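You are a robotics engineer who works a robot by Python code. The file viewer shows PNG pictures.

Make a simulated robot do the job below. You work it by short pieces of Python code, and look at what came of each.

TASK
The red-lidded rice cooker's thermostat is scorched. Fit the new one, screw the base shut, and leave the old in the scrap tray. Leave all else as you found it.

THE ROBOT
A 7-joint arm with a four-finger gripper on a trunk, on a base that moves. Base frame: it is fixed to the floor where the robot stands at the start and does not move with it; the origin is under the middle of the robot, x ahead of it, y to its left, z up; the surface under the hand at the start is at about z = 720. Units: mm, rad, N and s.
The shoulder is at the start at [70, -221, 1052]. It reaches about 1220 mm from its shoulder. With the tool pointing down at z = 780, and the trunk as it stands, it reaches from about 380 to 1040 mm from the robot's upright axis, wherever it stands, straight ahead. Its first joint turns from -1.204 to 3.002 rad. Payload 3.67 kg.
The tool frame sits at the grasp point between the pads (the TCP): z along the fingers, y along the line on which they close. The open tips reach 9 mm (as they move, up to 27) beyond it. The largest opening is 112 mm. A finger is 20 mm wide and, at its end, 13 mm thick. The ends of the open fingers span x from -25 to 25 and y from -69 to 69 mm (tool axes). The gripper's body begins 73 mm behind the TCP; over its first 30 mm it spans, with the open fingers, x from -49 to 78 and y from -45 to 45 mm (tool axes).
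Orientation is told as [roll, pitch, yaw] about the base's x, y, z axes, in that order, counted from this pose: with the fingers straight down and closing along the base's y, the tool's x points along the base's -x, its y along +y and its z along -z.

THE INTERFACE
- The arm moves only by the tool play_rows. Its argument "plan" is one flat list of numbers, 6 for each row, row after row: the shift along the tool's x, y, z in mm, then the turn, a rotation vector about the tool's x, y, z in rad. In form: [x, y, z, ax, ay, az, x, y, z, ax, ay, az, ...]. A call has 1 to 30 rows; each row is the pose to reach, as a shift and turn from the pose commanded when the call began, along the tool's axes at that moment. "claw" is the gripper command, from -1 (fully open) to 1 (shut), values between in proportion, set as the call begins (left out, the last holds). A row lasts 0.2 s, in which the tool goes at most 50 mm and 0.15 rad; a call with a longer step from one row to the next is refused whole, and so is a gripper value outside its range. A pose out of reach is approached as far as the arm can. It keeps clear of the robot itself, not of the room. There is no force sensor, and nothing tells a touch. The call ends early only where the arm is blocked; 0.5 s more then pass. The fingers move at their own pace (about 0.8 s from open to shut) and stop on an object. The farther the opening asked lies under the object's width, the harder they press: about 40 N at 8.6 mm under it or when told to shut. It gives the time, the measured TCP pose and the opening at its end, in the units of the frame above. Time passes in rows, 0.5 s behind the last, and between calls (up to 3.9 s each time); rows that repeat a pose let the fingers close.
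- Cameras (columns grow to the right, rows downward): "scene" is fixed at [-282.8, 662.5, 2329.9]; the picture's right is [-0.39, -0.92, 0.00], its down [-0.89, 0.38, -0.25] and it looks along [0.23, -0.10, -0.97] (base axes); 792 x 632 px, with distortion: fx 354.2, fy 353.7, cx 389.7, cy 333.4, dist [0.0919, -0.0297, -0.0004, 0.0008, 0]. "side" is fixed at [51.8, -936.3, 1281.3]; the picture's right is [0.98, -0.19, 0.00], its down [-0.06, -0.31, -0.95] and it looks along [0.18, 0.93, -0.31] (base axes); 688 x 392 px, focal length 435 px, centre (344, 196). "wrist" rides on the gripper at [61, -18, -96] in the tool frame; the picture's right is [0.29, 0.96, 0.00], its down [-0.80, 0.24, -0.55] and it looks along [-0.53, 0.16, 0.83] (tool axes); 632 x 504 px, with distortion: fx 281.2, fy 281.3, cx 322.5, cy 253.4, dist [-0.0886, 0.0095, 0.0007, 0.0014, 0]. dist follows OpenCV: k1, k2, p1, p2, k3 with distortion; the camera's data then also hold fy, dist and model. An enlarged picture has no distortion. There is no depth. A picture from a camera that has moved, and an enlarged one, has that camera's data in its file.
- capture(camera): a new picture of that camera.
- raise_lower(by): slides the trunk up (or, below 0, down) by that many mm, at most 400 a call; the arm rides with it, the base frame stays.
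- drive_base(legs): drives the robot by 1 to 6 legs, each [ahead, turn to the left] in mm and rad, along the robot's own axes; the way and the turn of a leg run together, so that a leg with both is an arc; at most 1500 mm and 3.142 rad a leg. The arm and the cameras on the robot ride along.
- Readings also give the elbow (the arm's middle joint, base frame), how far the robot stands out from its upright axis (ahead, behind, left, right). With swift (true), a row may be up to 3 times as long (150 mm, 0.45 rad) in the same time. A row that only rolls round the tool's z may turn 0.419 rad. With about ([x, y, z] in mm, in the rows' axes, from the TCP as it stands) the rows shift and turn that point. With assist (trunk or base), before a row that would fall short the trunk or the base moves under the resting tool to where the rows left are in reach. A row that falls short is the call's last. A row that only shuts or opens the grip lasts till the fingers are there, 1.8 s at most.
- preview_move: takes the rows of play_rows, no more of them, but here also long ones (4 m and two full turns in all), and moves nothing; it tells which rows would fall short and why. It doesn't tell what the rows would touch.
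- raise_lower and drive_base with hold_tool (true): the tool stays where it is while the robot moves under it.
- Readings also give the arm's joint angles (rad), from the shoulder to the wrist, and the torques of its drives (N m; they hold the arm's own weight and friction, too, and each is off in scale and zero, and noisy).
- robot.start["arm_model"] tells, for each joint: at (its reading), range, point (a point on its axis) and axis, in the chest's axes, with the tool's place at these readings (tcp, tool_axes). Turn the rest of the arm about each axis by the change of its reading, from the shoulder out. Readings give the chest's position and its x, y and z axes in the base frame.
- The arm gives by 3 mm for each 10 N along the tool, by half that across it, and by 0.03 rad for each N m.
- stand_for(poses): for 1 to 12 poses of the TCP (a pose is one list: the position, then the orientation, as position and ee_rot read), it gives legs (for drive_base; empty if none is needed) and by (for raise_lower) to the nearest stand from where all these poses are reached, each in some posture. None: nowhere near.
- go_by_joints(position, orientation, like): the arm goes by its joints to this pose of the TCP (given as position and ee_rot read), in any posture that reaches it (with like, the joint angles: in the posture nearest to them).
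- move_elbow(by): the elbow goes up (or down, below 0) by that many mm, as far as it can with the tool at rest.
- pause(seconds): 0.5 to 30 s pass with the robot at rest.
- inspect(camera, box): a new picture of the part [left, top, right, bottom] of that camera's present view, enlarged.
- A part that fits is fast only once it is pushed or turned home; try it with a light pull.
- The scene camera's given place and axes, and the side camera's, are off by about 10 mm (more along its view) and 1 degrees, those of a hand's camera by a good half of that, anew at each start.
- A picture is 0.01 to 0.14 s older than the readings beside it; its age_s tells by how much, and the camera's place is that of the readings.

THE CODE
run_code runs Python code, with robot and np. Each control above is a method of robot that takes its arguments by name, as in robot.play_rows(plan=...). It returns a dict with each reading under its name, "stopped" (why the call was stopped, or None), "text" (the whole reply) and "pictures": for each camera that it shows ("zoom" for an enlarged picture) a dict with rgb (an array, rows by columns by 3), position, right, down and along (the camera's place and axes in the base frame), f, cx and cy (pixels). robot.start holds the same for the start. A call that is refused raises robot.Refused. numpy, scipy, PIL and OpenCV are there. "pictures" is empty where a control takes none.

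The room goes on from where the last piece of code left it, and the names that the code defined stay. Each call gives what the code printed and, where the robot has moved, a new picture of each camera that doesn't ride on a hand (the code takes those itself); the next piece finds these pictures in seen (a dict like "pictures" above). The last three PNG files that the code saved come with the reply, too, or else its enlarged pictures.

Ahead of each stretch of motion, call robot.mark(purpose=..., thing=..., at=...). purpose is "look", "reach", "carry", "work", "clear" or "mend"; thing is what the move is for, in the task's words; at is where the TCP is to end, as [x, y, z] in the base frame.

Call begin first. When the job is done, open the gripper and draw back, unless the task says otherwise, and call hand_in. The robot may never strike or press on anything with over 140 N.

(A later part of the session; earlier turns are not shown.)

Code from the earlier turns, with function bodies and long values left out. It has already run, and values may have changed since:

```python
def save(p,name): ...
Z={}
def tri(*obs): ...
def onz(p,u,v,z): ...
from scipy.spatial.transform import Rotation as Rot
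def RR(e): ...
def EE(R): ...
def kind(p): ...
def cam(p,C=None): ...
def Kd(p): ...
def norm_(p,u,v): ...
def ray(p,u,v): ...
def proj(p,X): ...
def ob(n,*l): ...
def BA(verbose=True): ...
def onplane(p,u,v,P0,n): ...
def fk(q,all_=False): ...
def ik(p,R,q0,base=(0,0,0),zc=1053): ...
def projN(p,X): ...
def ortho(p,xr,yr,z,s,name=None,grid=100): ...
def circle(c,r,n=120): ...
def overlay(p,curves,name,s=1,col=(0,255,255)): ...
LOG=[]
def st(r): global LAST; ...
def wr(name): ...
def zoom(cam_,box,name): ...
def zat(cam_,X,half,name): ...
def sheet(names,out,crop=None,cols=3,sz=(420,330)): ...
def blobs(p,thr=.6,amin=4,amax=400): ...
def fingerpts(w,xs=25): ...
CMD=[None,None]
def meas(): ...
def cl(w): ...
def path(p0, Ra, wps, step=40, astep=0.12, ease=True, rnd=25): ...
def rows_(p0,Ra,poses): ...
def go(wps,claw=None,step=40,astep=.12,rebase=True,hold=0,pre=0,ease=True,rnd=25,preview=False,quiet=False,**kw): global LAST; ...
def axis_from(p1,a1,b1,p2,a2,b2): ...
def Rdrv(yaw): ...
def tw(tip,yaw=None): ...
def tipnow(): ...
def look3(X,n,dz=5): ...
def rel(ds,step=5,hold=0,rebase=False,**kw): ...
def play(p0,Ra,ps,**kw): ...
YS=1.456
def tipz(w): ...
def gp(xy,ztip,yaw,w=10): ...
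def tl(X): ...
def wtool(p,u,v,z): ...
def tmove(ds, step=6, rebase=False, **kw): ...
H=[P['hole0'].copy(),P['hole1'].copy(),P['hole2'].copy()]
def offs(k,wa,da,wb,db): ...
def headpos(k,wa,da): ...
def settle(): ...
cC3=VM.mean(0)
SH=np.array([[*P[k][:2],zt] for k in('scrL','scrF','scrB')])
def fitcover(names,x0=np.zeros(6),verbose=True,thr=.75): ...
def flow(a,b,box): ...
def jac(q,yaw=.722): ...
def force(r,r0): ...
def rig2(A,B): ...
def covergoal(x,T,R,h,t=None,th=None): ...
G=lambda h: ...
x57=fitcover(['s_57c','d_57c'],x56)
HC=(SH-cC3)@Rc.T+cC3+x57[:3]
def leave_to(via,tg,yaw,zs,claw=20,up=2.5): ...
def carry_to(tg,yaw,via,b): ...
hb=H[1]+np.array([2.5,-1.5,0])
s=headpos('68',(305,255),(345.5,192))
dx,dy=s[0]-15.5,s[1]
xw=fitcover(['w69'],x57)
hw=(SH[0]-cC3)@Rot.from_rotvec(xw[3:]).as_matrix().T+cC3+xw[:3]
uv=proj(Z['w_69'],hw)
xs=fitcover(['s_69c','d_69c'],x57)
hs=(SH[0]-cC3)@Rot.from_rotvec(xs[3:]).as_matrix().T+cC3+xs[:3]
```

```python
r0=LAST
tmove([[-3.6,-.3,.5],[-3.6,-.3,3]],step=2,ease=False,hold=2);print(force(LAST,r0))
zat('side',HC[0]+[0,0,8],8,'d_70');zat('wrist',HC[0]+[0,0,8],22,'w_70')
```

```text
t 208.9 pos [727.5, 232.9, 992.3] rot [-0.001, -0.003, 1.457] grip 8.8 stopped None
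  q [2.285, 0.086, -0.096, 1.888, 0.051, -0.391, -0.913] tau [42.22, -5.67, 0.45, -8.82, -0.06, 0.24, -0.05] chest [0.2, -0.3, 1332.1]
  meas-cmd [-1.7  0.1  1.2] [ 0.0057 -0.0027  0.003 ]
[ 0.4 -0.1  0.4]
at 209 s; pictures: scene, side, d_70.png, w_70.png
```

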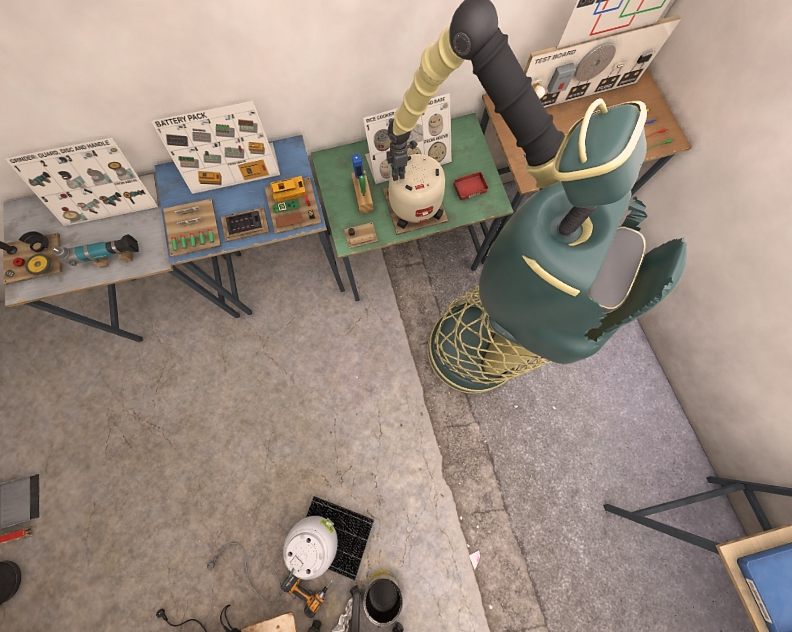

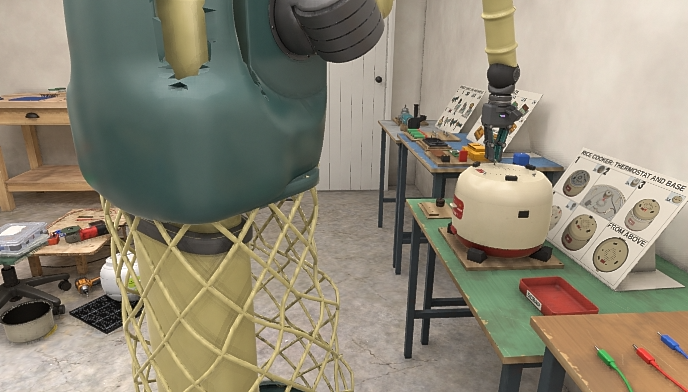

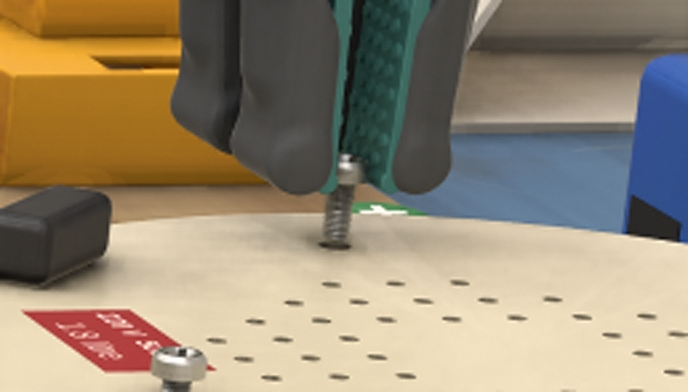

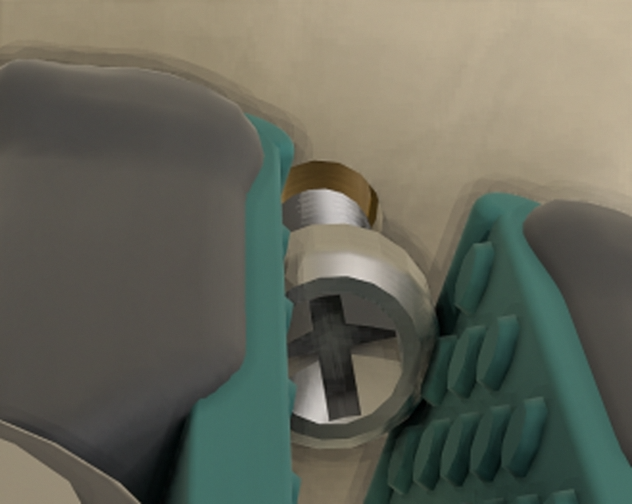

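```python
o=offs('70',(322,236),(336,240),(325,214),(334,245))
tmove([[.6,0,1],[.6,0,8]],step=1.5,ease=False,hold=2);print(force(LAST,r0))
zat('side',HC[0]+[0,0,8],8,'d_71');zat('wrist',HC[0]+[0,0,8],22,'w_71');zat('scene',[909,361,900],14,'s_71');
```

```text
tip [725.2 215.5 955.1] [17.7  0.3 37.1] [17.2  1.2 37.1] [1.0, 1.0] 
hole [724.9 214.9 954.2] [18.3  0.6 38. ] [17.9  1.2 38. ] [0.7, 0.7] 
need [0.6 0.3 0.9] [0.7 0.  0.9]
t 210.6 pos [727.0, 231.3, 985.8] rot [0.001, -0.003, 1.457] grip 8.8 stopped None
  q [2.274, 0.089, -0.096, 1.887, 0.051, -0.382, -0.915] tau [42.43, -5.45, -0.3, -8.42, -0.13, 0.11, -0.01] chest [0.2, -0.2, 1332.1]
  meas-cmd [-2.1 -0.9  2.7] [ 0.006  -0.0007  0.003 ]
[ 0.4 -1.4  1. ]
at 211 s; pictures: scene, side, d_71.png, w_71.png, s_71.png
```

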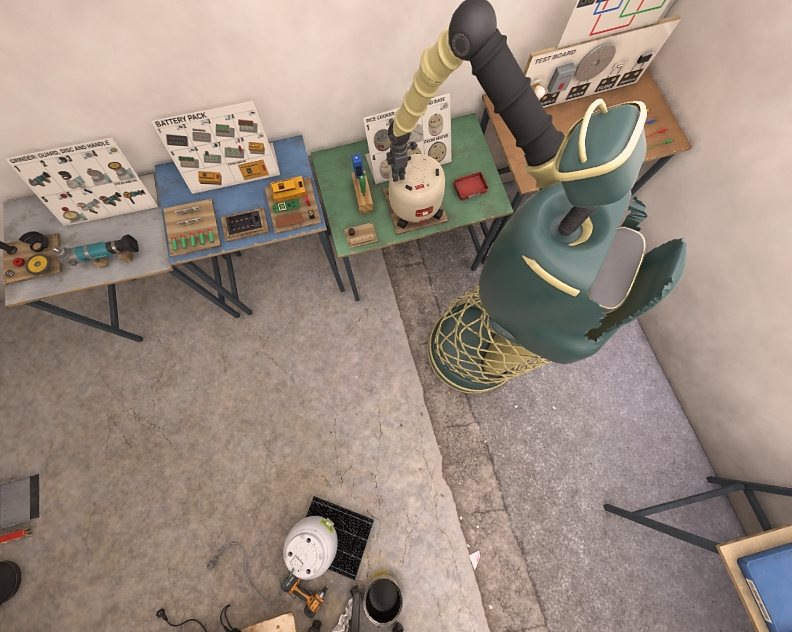

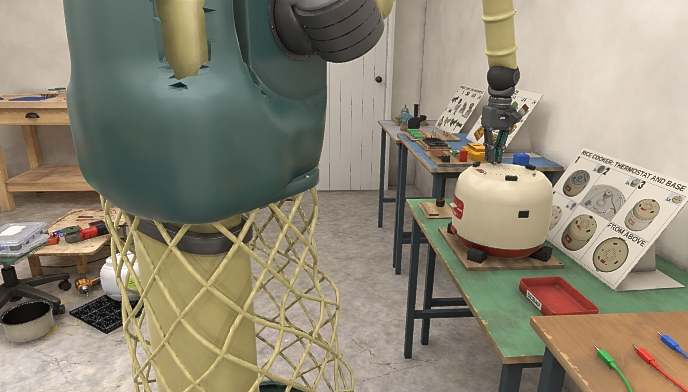

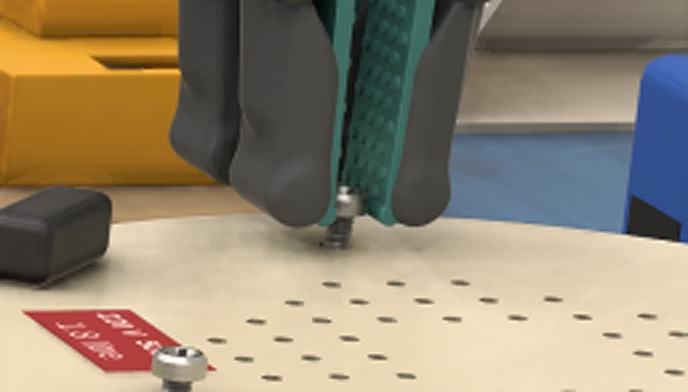

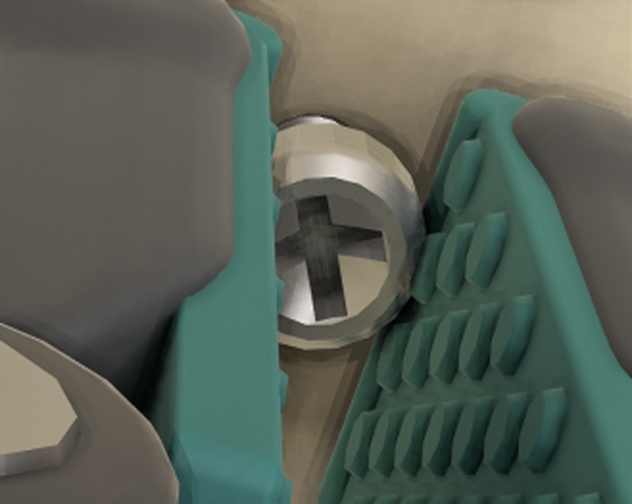

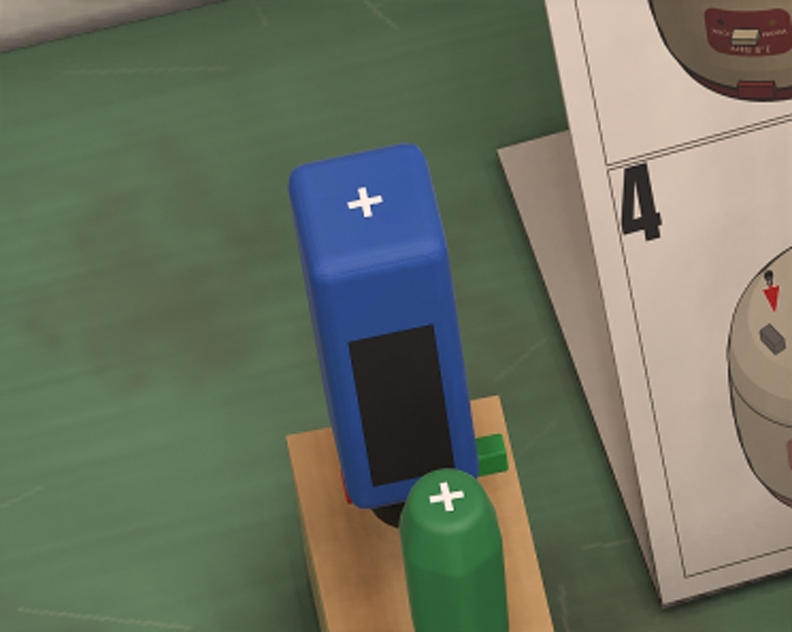

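```python
tmove([[0,0,2]],step=1,ease=False,hold=1);print(force(LAST,r0))
bt=onz(Z['s_71'],365,202,946.2);print('blue top',bt,tri((Z['s_71'],365,202),(Z['d_69c'],489,54)))
robot.mark(purpose='clear',thing='left screw',at=list(meas()[0]+[0,0,25]))
p0,Ra=CMD
play(p0,Ra,[(p0+[0,0,1.5],Ra)]*2+[(p0+[0,0,z],Ra) for z in(8,22)],claw=cl(20))
bx=np.array([bt[0],bt[1]-.5]);robot.mark(purpose='reach',thing='power screwdriver',at=[*bx,897])
Rd=RR([0,0,1.405]);b=np.array([1.3,0,-1.5])
go([(np.r_[bx-[25,18],1015]+b,Rd),(np.r_[bx,990]+b,Rd)],claw=cl(66),rebase=False,step=45);settle()
zat('wrist',[*bx,900],110,'w_72');zat('side',[718,140,960],22,'d_72c');zat('side',[718,140,880],55,'d_72')
overlay(Z['d_72'],[circle([717.8,140.3,z],r_,240) for z,r_ in[(887,130),(916,127),(929,120)]],'a.png',2)
import os;os.remove('d_72.png')
```

```text
t 211.3 pos [728.1, 231.6, 983.9] rot [0.001, -0.003, 1.457] grip 8.8 stopped None
  q [2.271, 0.089, -0.094, 1.887, 0.051, -0.38, -0.913] tau [42.01, -5.08, -1.3, -8.82, -0.18, 0.32, -0.02] chest [0.2, -1.9, 1331.8]
  meas-cmd [-1.  -0.6  2.8] [ 0.006  -0.0007  0.003 ]
[ 1.8 -1.9 -0. ]
blue top [908.7 364.5 946.2] (array([908.8, 364.5, 946.1]), [0.0, 0.0])
t 212.5 pos [727.6, 231.9, 1005.9] rot [0.001, -0.003, 1.457] grip 20.1 stopped None
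  q [2.309, 0.087, -0.099, 1.897, 0.045, -0.408, -0.911] tau [40.25, -5.2, 0.02, -9.64, -0.14, 0.08, -0.03] chest [-0.0, -2.0, 1331.8]
  meas-cmd [-1.5 -0.3  2.8]
t 214.4 pos [909.8, 363.2, 991.5] rot [0.003, -0.004, 1.411] grip 65.6 stopped None
  q [2.009, 0.087, -0.091, 1.201, 0.07, -0.805, -0.857] tau [52.92, -5.56, -0.01, -14.6, 0.04, 0.19, -0.02] chest [0.7, -2.0, 1331.6]
  meas-cmd [-0.2 -0.8  3. ] [0.0044 0.0023 0.006 ]
t 214.9 pos [909.7, 363.5, 991.5] rot [0.0, -0.006, 1.412] grip 65.6 stopped None
  q [2.009, 0.087, -0.091, 1.203, 0.07, -0.803, -0.857] tau [52.59, -5.21, 0.08, -14.37, -0.06, 0.34, 0.0] chest [0.7, -2.0, 1331.6]
  meas-cmd [-0.3 -0.5  3. ]
at 215 s; pictures: scene, side, w_72.png, d_72c.png, a.png
```

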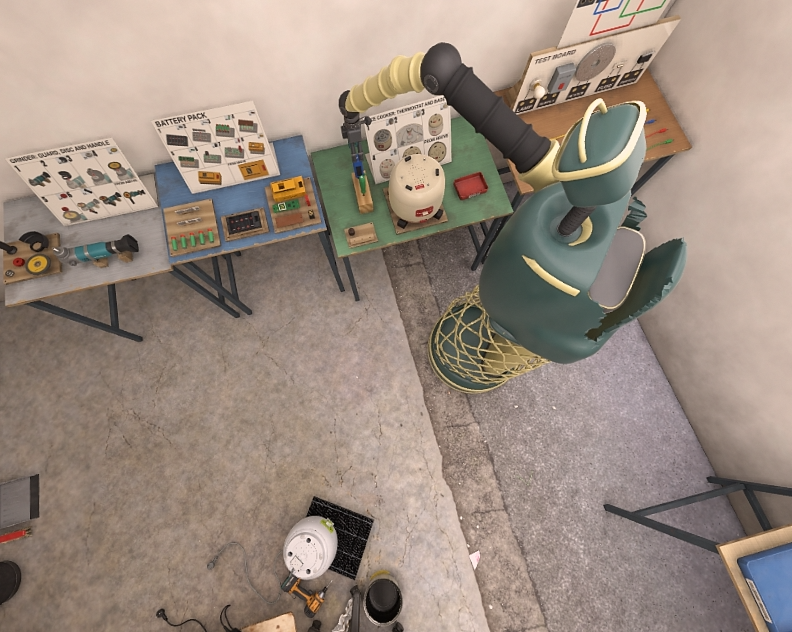

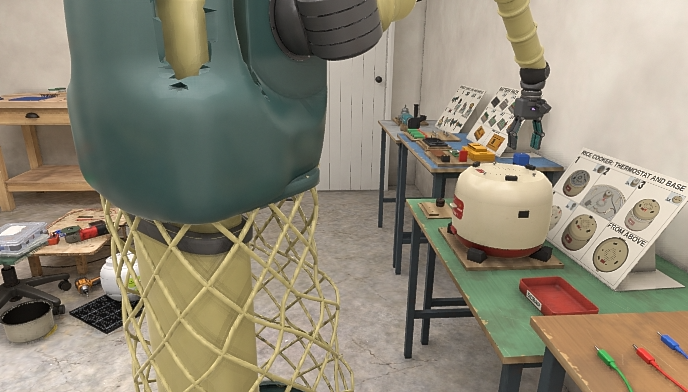

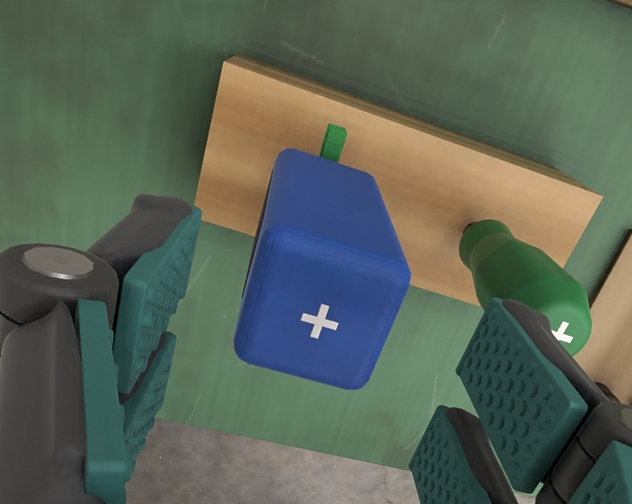

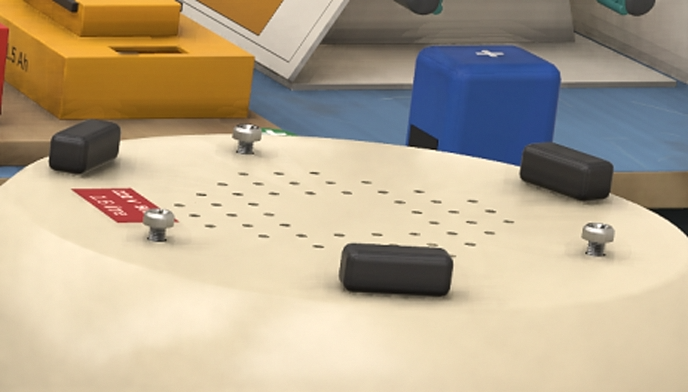

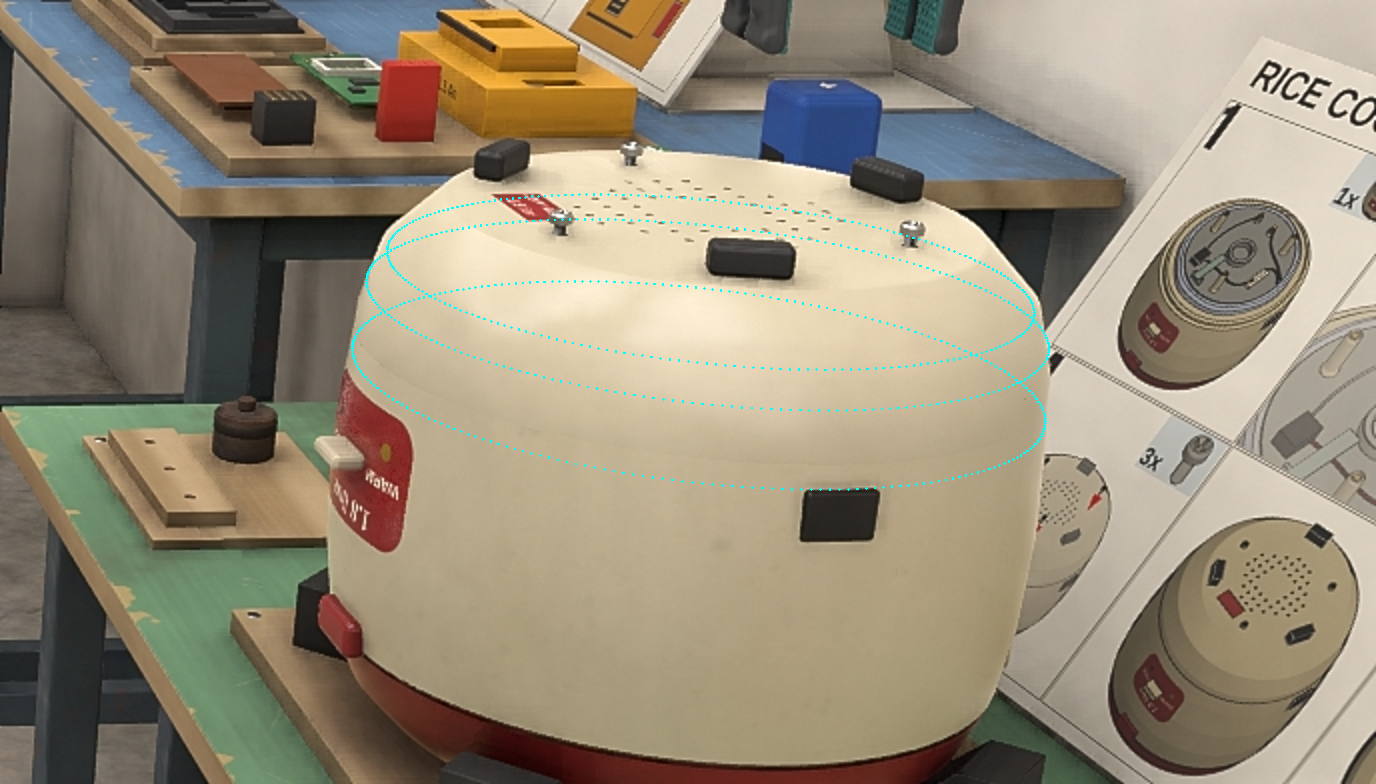

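```python
w=wtool(Z['w_72'],319.5,321.5,45.3);print(w,tl([908.8,364.5,946.1]))
tmove([[w[0]+.9+.7,w[1]-.3,15],[w[0]+.9+.7,w[1]-.3,94]],step=32)
tmove([],claw=1,hold=1)
GRAB2=meas();GRAB2_CMD=[CMD[0].copy(),CMD[1].copy()]
robot.mark(purpose='carry',thing='power screwdriver',at=list(meas()[0]+[0,0,76]))
tmove([[0,0,-78]],step=22);settle()
T,R=meas();zat('scene',T+[0,0,-110],14,'s_73');wr('w73');zat('wrist',T+[0,0,-120],30,'w_73')
```

```text
[ 0.   1.7 45.3] [-0.6  1.  45.4]
t 216.3 pos [906.1, 364.2, 897.7] rot [0.0, -0.006, 1.412] grip 65.6 stopped None
  q [1.873, 0.094, -0.07, 1.138, 0.066, -0.73, -0.853] tau [54.49, -3.76, 0.07, -13.55, -0.02, 0.26, -0.03] chest [0.6, -1.9, 1331.6]
  meas-cmd [-2.3  1.5  3.2] [ 0.0059 -0.001   0.007 ]
t 217.5 pos [906.3, 363.6, 896.8] rot [-0.002, -0.006, 1.412] grip 42.1 stopped None
  q [1.873, 0.094, -0.072, 1.138, 0.066, -0.728, -0.852] tau [54.01, -5.6, 0.29, -13.05, 0.13, 0.1, 0.05] chest [0.3, -0.3, 1331.6]
  meas-cmd [-2.1  0.9  2.3] [ 0.0056 -0.0029  0.007 ]
t 219.0 pos [905.5, 363.2, 973.2] rot [0.0, -0.006, 1.412] grip 42.1 stopped None
  q [1.993, 0.079, -0.096, 1.208, 0.086, -0.78, -0.862] tau [55.03, -4.71, 0.0, -15.24, -0.08, 0.24, 0.02] chest [1.6, -0.2, 1329.5]
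  meas-cmd [-2.9  0.5  0.7] [ 0.0059 -0.001   0.007 ]
t 219.5 pos [905.6, 363.3, 973.1] rot [0.0, -0.006, 1.412] grip 42.1 stopped None
  q [1.993, 0.079, -0.096, 1.208, 0.084, -0.78, -0.862] tau [55.01, -4.93, -0.52, -15.04, -0.02, 0.23, 0.01] chest [1.6, -0.1, 1329.5]
  meas-cmd [-2.8  0.6  0.6]
at 219 s; pictures: scene, side, s_73.png, w73.png, w_73.png
```

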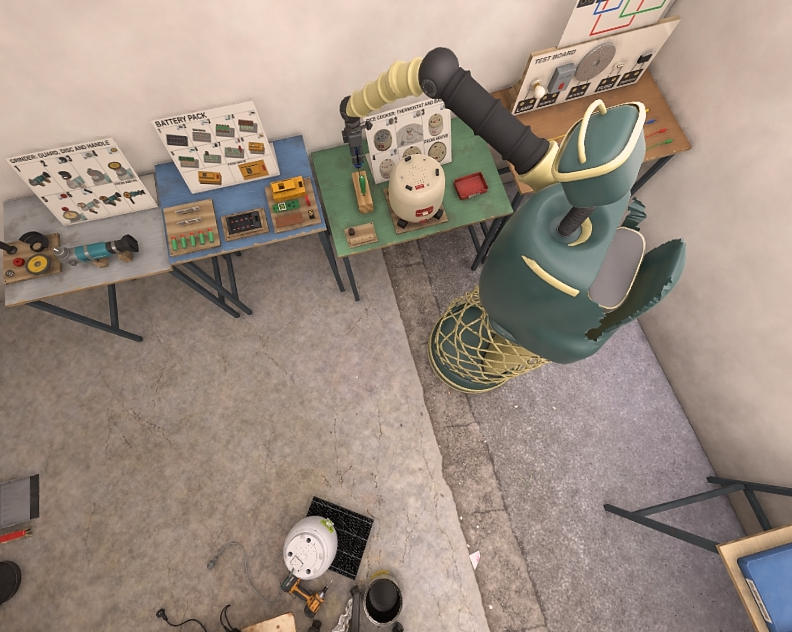

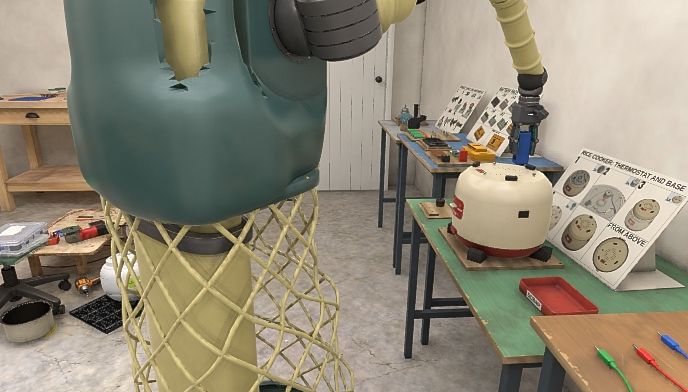

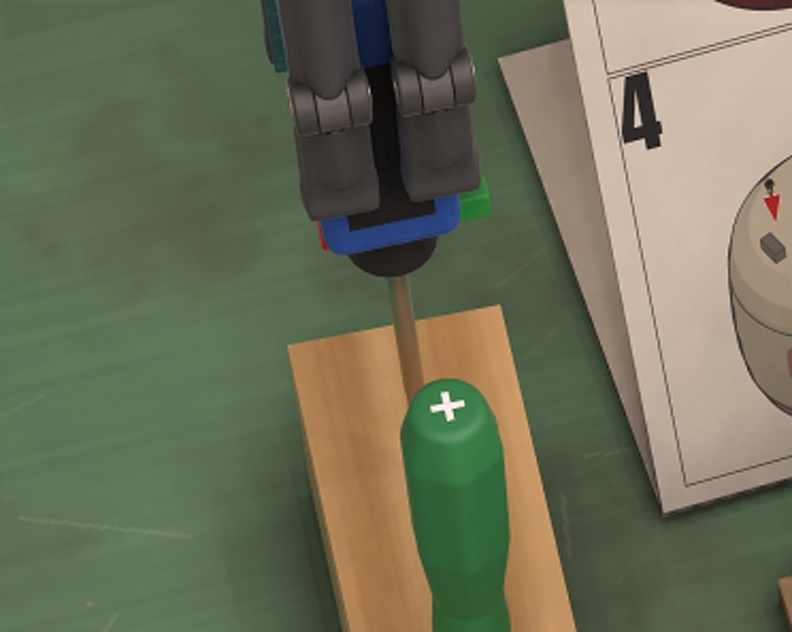

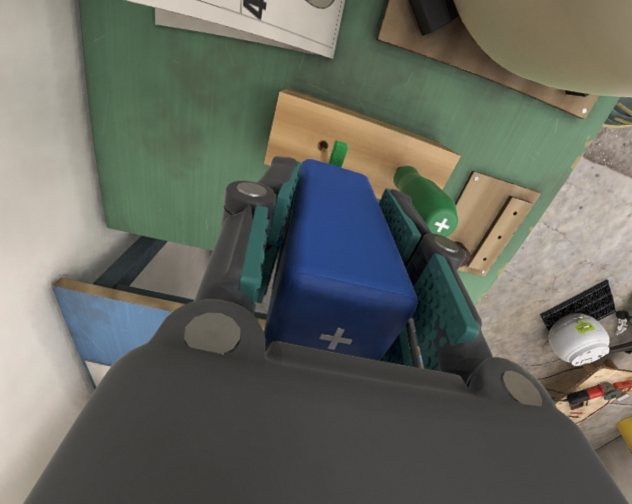

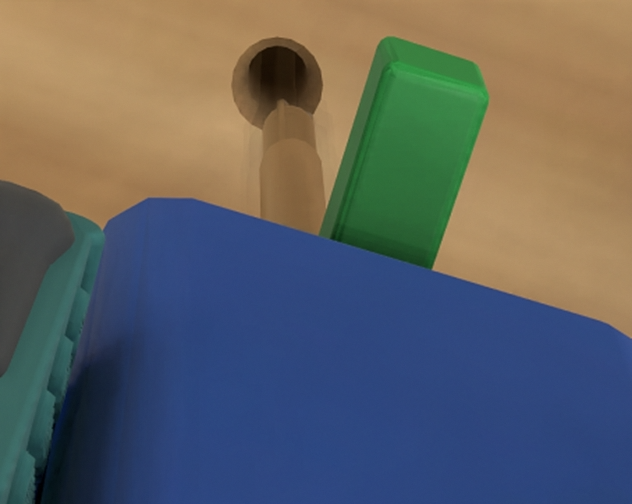

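```python
print([wtool(Z['w_73'],*uv,61.3) for uv in[(392,68),(487,95)]],wtool(Z['w_73'],287,113,170.3))
ckC=np.array([717.8,140.3]);SG=np.array([31.,0,67.3])
def bump(phi,g,z=886,red=False,tilt=.06,S=None):
    u=np.array([np.cos(phi),np.sin(phi),0]);R=RR([0,0,phi+(np.pi if red else 0)])
    R=Rot.from_rotvec(np.cross([0,0,1.],u)*tilt).as_matrix()@R
    S=SG if S is None else S
    return (np.r_[ckC,z]+u*(130.3+g)-R@S,R)
PH=0.95
CMD[:]=meas()
robot.mark(purpose='work',thing='direction slide of the power screwdriver',at=list(bump(PH,-8)[0]))
go([(CMD[0]+[-18,-42,3],RR([0,0,1.25])),bump(PH,28,z=903),bump(PH,12),bump(PH,4)],step=25,rnd=8,rebase=False);settle()
T,R=meas();zat('scene',T+R@SG,14,'s_74');zat('wrist',T+R@SG,40,'w_74');zat('side',[718,140,900],45,'d_74');r0=LAST
```

```text
[array([30.1, -4.3, 61.3]), array([30.3,  2.6, 61.3])] [  1.6  -3.1 170.3]
t 221.3 pos [818.0, 280.0, 952.9] rot [-0.003, 0.061, 0.946] grip 42.1 stopped None
  q [2.098, 0.017, -0.183, 1.555, 0.222, -0.618, -0.524] tau [50.0, -4.14, -3.36, -11.57, -0.23, 0.02, -0.05] chest [0.6, -0.1, 1330.6]
  meas-cmd [1.7 2.  1.6] [-0.0026 -0.0018 -0.0038]
t 221.8 pos [817.5, 278.5, 953.6] rot [-0.003, 0.061, 0.946] grip 42.1 stopped None
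  q [2.1, 0.019, -0.183, 1.555, 0.222, -0.618, -0.524] tau [50.19, -5.26, -2.77, -12.25, -0.07, 0.04, 0.03] chest [0.9, -0.1, 1330.5]
  meas-cmd [1.2 0.5 2.3]
at 222 s; pictures: scene, side, s_74.png, w_74.png, d_74.png
```

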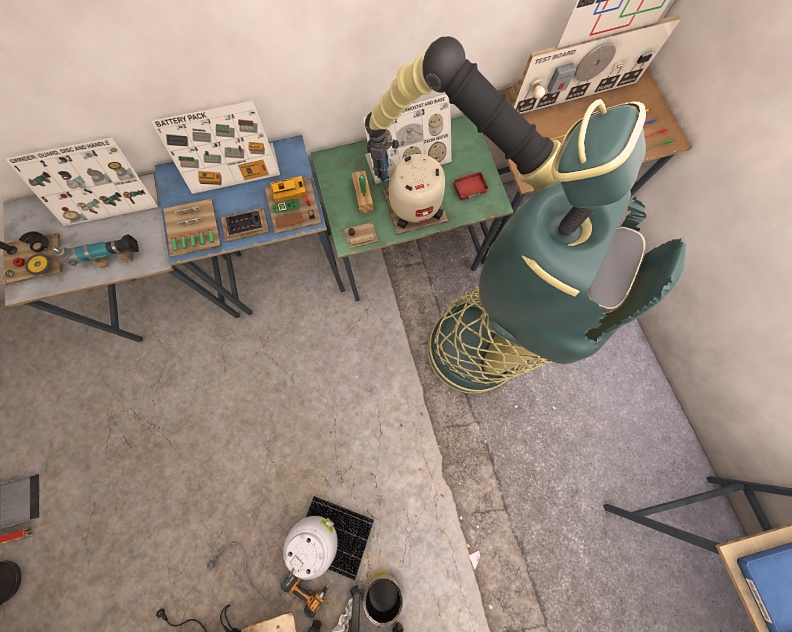

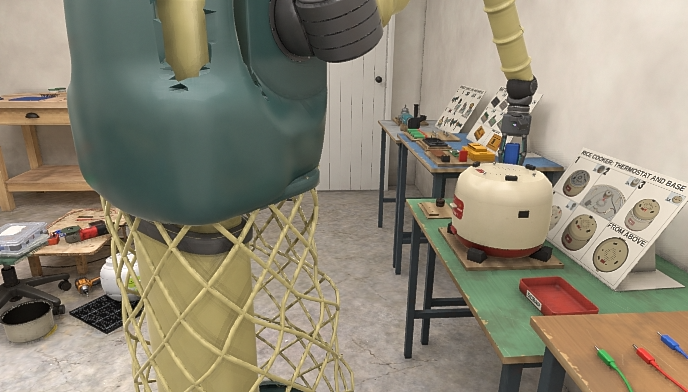

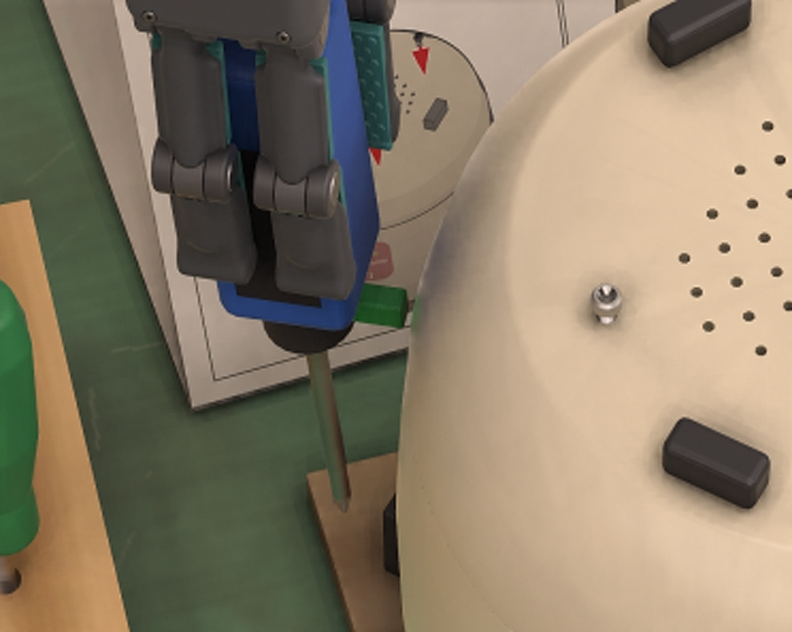

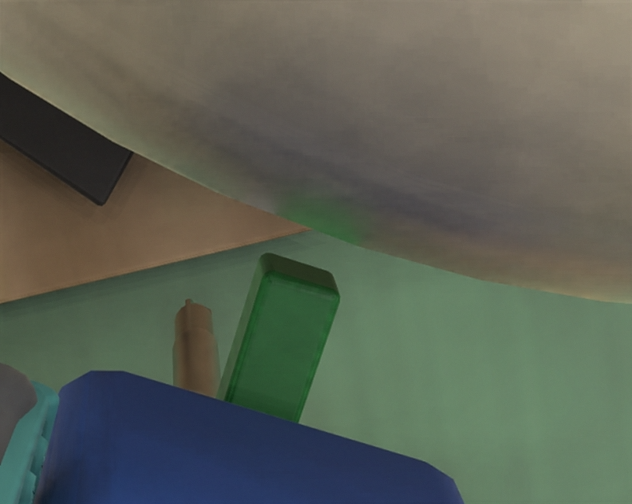

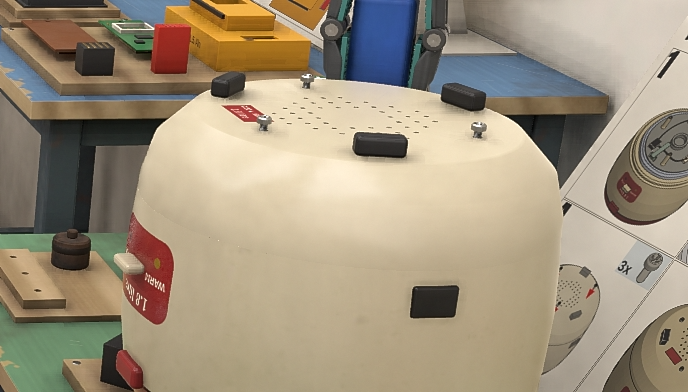

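```python
u=np.array([np.cos(PH),np.sin(PH),0])
rel([-u*4,-u*12.5],step=2,hold=2);print(force(LAST,r0))
T,R=meas();zoom('scene',[*(proj(seen['scene'],T+R@SG)-[18,14]),*(proj(seen['scene'],T+R@SG)+[18,14])],'s_75');zat('wrist',T+R@SG,40,'w_75');zat('side',[718,140,900],45,'d_75')
print('cooker moved',flow('d_74','d_75',(400,275,470,330)),flow('d_74','d_75',(345,125,420,165)))
```

```text
t 223.6 pos [808.6, 269.5, 953.2] rot [-0.001, 0.061, 0.946] grip 42.1 stopped None
  q [2.114, 0.024, -0.182, 1.593, 0.22, -0.592, -0.532] tau [48.25, -5.01, -2.76, -11.21, -0.16, -0.23, 0.04] chest [1.1, -0.2, 1330.5]
  meas-cmd [-0.4  1.7  1.9] [-0.0014 -0.0002 -0.0039]
[-0.9 -1.  -1.7]
cooker moved [-0. -0.  1.] [-0.   -0.01  1.  ]
at 224 s; pictures: scene, side, s_75.png, w_75.png, d_75.png
```

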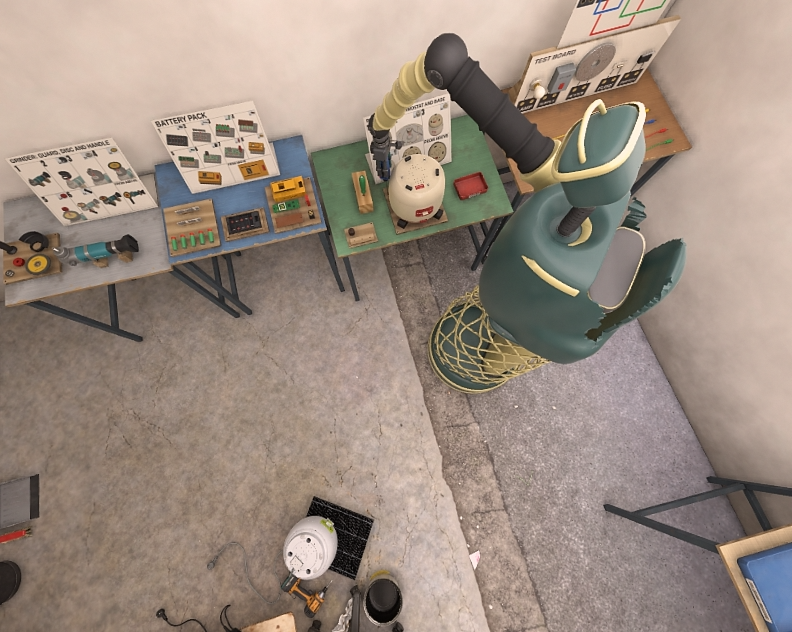

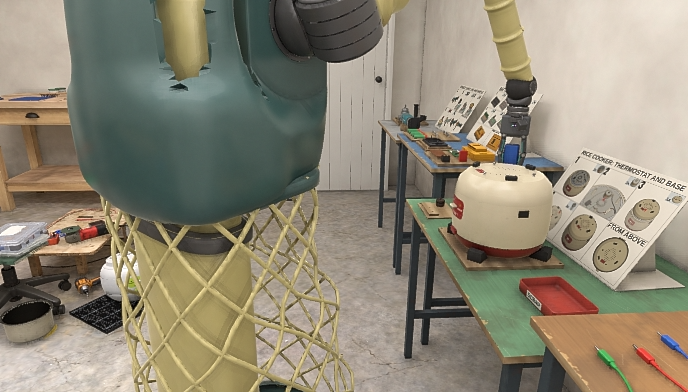

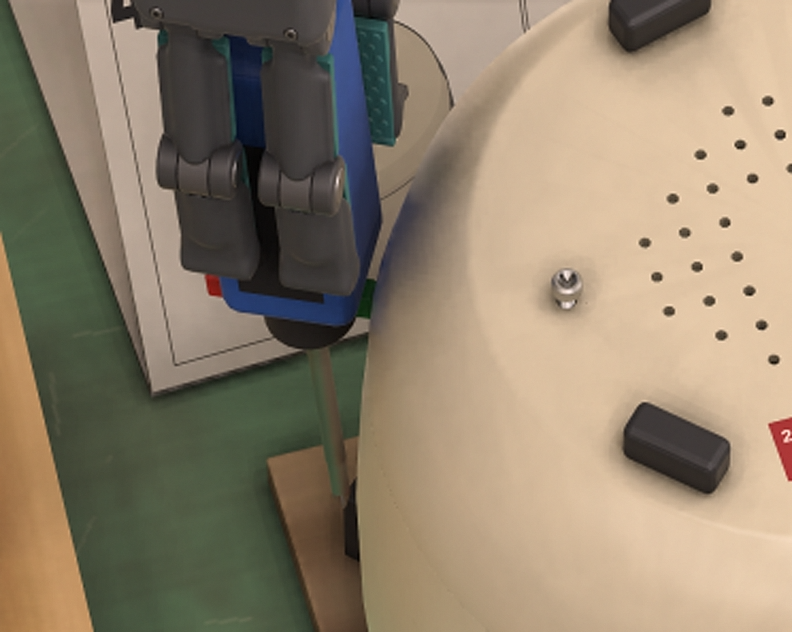

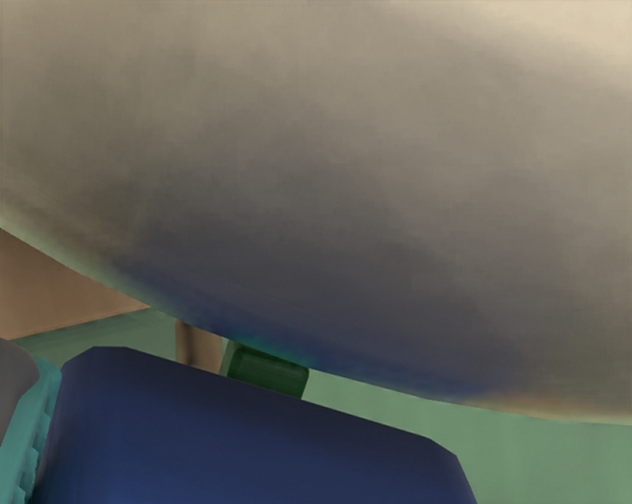

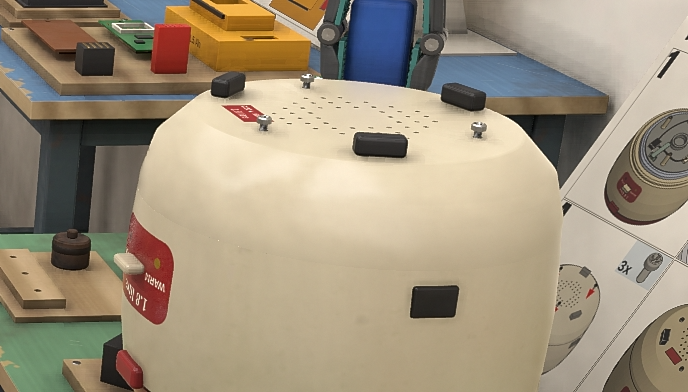

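```python
print('before',[wtool(Z['w_75'],*uv,61.3) for uv in[(238,345),(309,372)]])
T,R=meas()
print('red end',[tl(onplane(Z['s_75'],*uv,T+R@np.array([0,3.5,0]),R[:,1])) for uv in[(206,276),(209,293)]])
print('red end at start',[tl(onplane(Z['s_75'],*uv,T+R@np.array([0,3.5,0]),R[:,1])) for uv in[(376,283)]])
```

```text
before [array([22.5, -5.1, 61.3]), array([22. ,  2.3, 61.3])]
red end [array([-28. ,   3.5,  61.1]), array([-27.9,   3.5,  68.4])]
red end at start [array([25.2,  3.5, 52.1])]
at 224 s; pictures: none, as the robot has not moved
```

```python
m=LAST;LAST=[r for r in LOG if abs(r['time_s']-219.5)<.05][0]
top=wtool(Z['w73'],336,339,-49.4);print('top',top);LAST=m
tipL=np.array([1.8,-2.6,170.3]);axL=tipL-np.array([top[0]+.9,top[1],-49.4]);axL/=np.linalg.norm(axL);print(axL)
zat('scene',[718,140,955],24,'s_76c');zat('side',[718,140,960],22,'d_76c');xs=fitcover(['s_76c','d_76c'],x57)
HC=(SH-cC3)@Rot.from_rotvec([0,0,xs[5]]).as_matrix().T+cC3+xs[:3];print(HC)
YD=1.15
robot.mark(purpose='carry',thing='power screwdriver to the left screw',at=list(tw(HC[0]+[0,0,15])[0]))
p0,Ra=CMD;b=np.array([0,-1,-1.5])
f=lambda pr:(pr[0]+b,pr[1])
ps=path(p0,Ra,[(p0+u*14+[0,0,6],Ra),f(tw([*(ckC+u[:2]*168),900],1.0)),f(tw([*(ckC+u[:2]*150),985],1.1)),f(tw(HC[0]+[6,4,36]))],step=40,rnd=8)+[f(tw(HC[0]+[0,0,z])) for z in(25,19,16)]
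play(p0,Ra,ps);settle()
look3(HC[0]+[0,0,9],'77')
for k in 'sdw': print(k,proj(Z[k+'_77'],tipnow()),proj(Z[k+'_77'],HC[0]+[0,0,9]))
```

```text
top [ -2.6   1.7 -49.4]
[ 0.01592574 -0.01956591  0.99968172]
['s_76c', 'd_76c'] shift [-0.23  0.4   0.  ] rot [0.0031 0.0003 0.0156] n [48, 44] rms 0.37
[[725.2839979  214.91448214 953.64001846]
 [645.10590335 122.23023505 953.64001846]
 [769.92248625  86.53734124 953.64001846]]
t 226.3 pos [725.6, 212.7, 1140.0] rot [0.021, -0.011, 1.144] grip 42.1 stopped None
  q [2.536, 0.044, -0.171, 1.946, 0.15, -0.599, -0.716] tau [38.36, -7.3, -0.02, -12.64, 0.08, 0.23, 0.0] chest [1.1, -0.6, 1333.2]
  meas-cmd [ 0.  -0.1  1.5]
t 226.8 pos [725.6, 212.8, 1140.2] rot [0.021, -0.012, 1.144] grip 42.1 stopped None
  q [2.536, 0.044, -0.171, 1.946, 0.15, -0.599, -0.716] tau [39.15, -7.07, -0.67, -12.93, 0.04, 0.17, -0.01] chest [1.0, -0.6, 1333.2]
  meas-cmd [0.  0.  1.7]
s [399.4 308.1] [393.4 325.8]
d [344.3 179.1] [337.9 215.3]
w [321.6 241.2] [316.9 238.6]
at 227 s; pictures: scene, side, s_77.png, d_77.png, w_77.png
```

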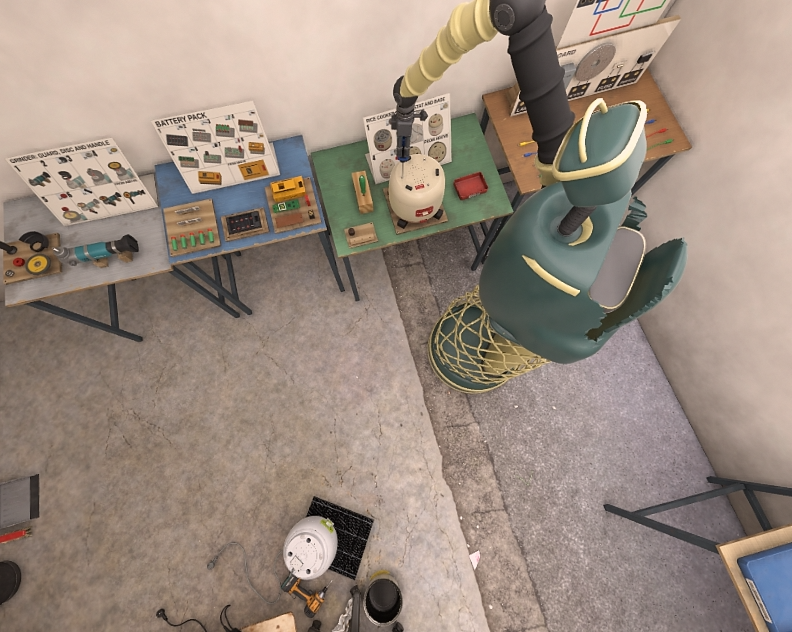

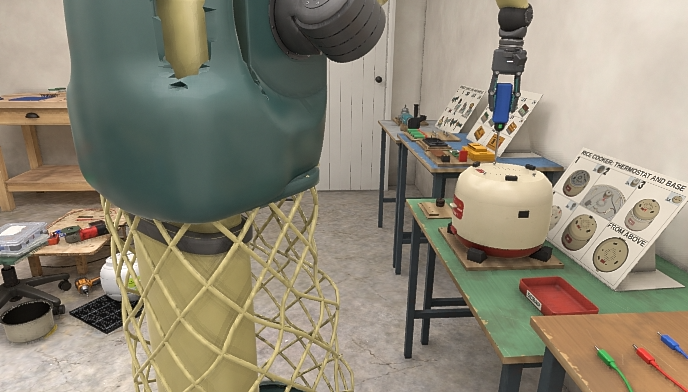

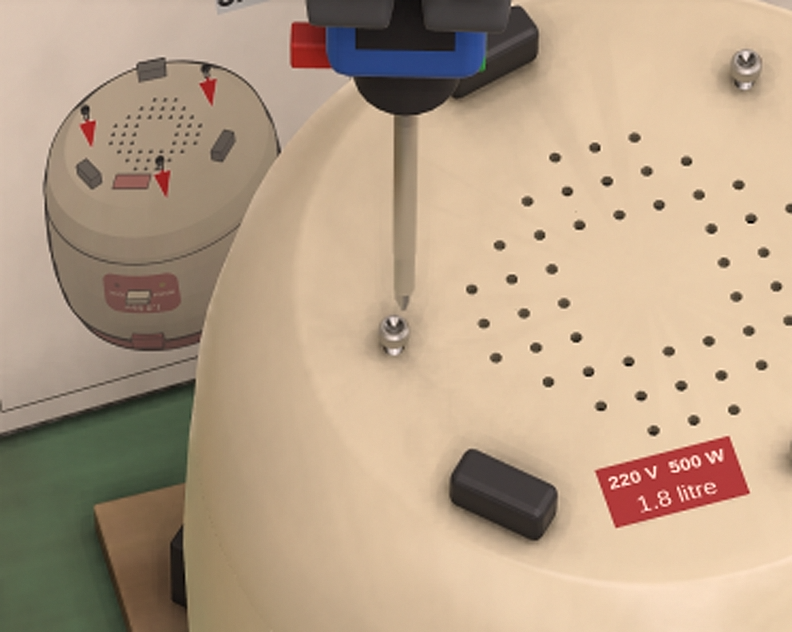

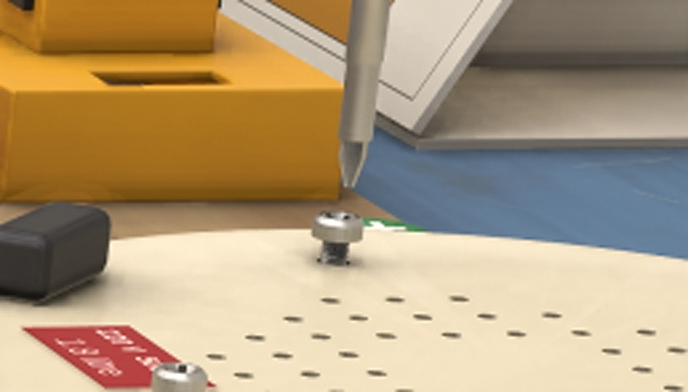

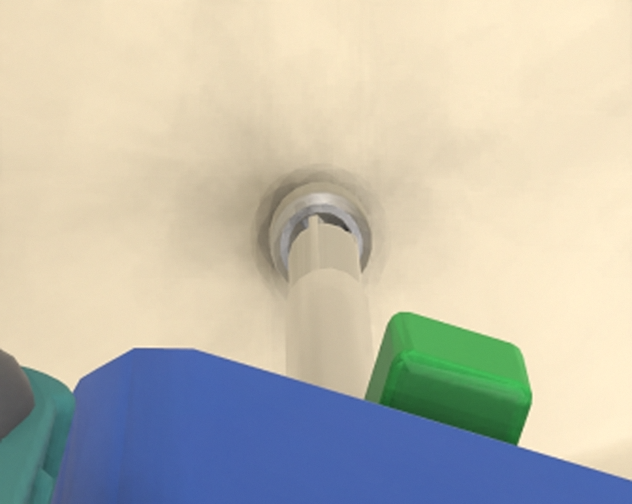

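```python
a=tri((Z['s_77'],404,311),(Z['d_77'],350,188));b_=tri((Z['s_77'],394,324),(Z['d_77'],337,216));off=a[0]-b_[0];print(a,b_,off)
T,R=meas();tipL=R.T@(a[0]-T);print(tipL)
d=axis_from(Z['s_77'],(405.5,118),(404,288),Z['d_77'],(371,5),(357,135));print('axis',d)
def drive_in(off,n):
    p0,Ra=CMD;dx,dy=-off[0],-off[1];zc=-off[2]-3.0
    zs=[-.5,zc+4.5,zc+2,zc,zc-2.5,zc-5]+list(np.linspace(zc-5.5,zc-10.5,11))+[zc-10.5]*6
    r0=LAST;play(p0,Ra,[(p0+[dx,dy,z],Ra) for z in zs]);print('force',force(LAST,r0),'sunk',meas()[0][2]-r0['position'][2]-zc)
robot.mark(purpose='work',thing='left screw',at=list(T-off+[0,0,-8]))
drive_in(off,'78')
look3(HC[0]+[0,0,9],'78')
```

```text
(array([725. , 211.9, 968.3]), [0.4, 0.4]) (array([725.3, 214.7, 962.8]), [0.3, 0.3]) [-0.3 -2.8  5.5]
[  3.13031455  -3.43552706 171.84056065]
axis [ 0.0043275  -0.01833821 -0.99982248]
t 231.5 pos [724.7, 217.3, 1126.0] rot [0.018, -0.011, 1.147] grip 42.1 stopped None
  q [2.512, 0.044, -0.164, 1.941, 0.15, -0.578, -0.71] tau [32.01, -5.56, 0.6, -9.53, 0.23, 0.71, -0.01] chest [0.1, -1.6, 1332.5]
  meas-cmd [-1.2  1.7  6.5]
force [  1.1   2.2 -13.9] sunk -5.7000000000000455
at 233 s; pictures: scene, side, s_78.png, d_78.png, w_78.png
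```

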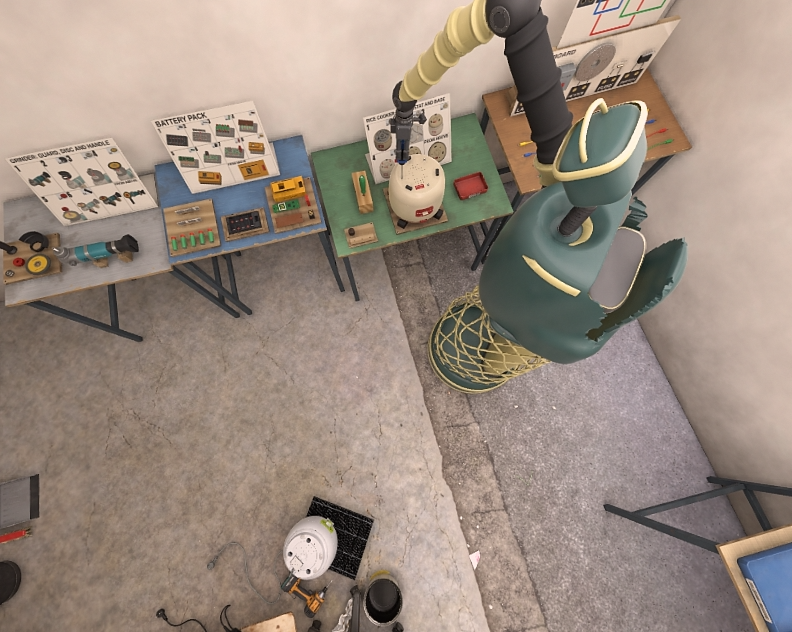

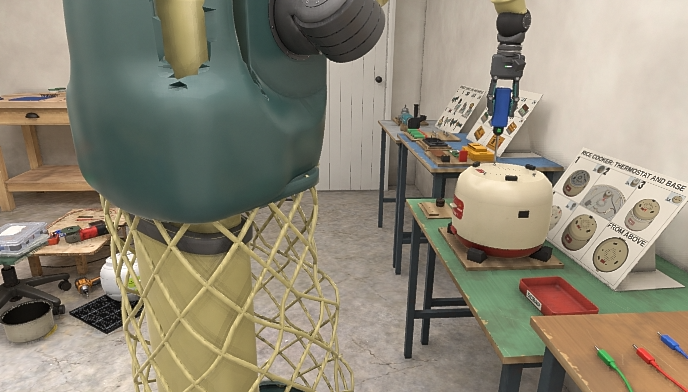

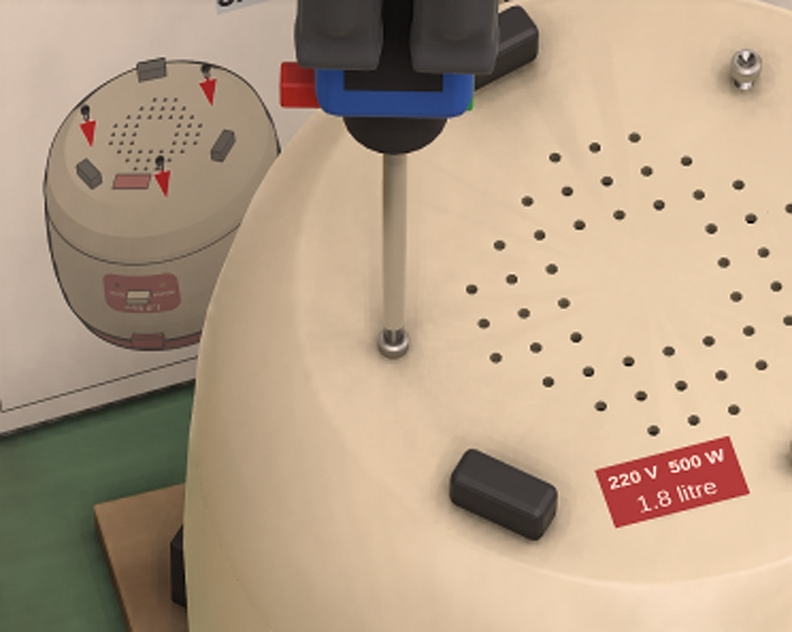

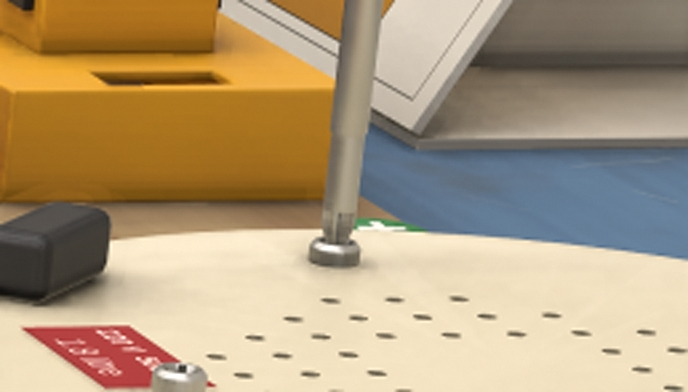

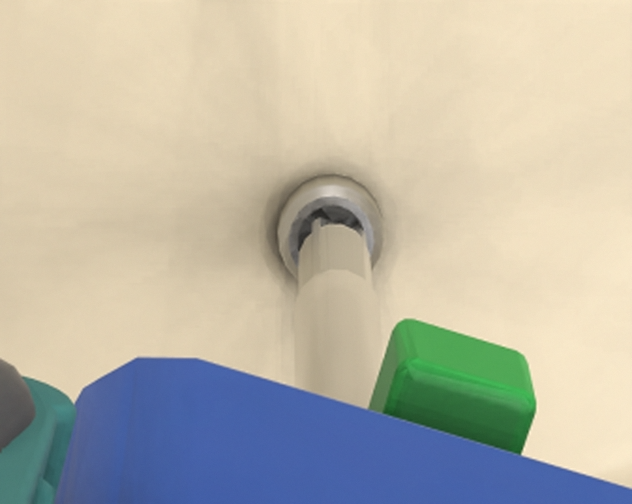

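```python
for i in range(2):
    r=robot.pause(seconds=0.5);st(r);zat('wrist',HC[0]+[0,0,9],12,'wp%d'%i);zat('side',HC[0]+[0,0,9],8,'dp%d'%i)
sheet(['w_78','wp0','wp1','d_78','dp0','dp1'],'a.png',sz=(300,260))
for i in range(2): os.remove('wp%d.png'%i);os.remove('dp%d.png'%i)
```

```text
t 235.9 pos [726.8, 216.4, 1125.0] rot [0.012, -0.022, 1.147] grip 42.1 stopped None
  q [2.512, 0.047, -0.162, 1.946, 0.152, -0.56, -0.712] tau [33.47, -5.01, 0.17, -8.51, 0.24, -0.04, -0.05] chest [0.3, -1.5, 1332.5]
t 237.3 pos [726.9, 216.6, 1124.5] rot [0.013, -0.021, 1.155] grip 42.1 stopped None
  q [2.512, 0.049, -0.162, 1.948, 0.148, -0.56, -0.719] tau [28.96, -5.44, -0.06, -6.59, 0.39, 0.3, 0.3] chest [0.5, -1.3, 1332.5]
at 238 s; pictures: scene, side, a.png
```

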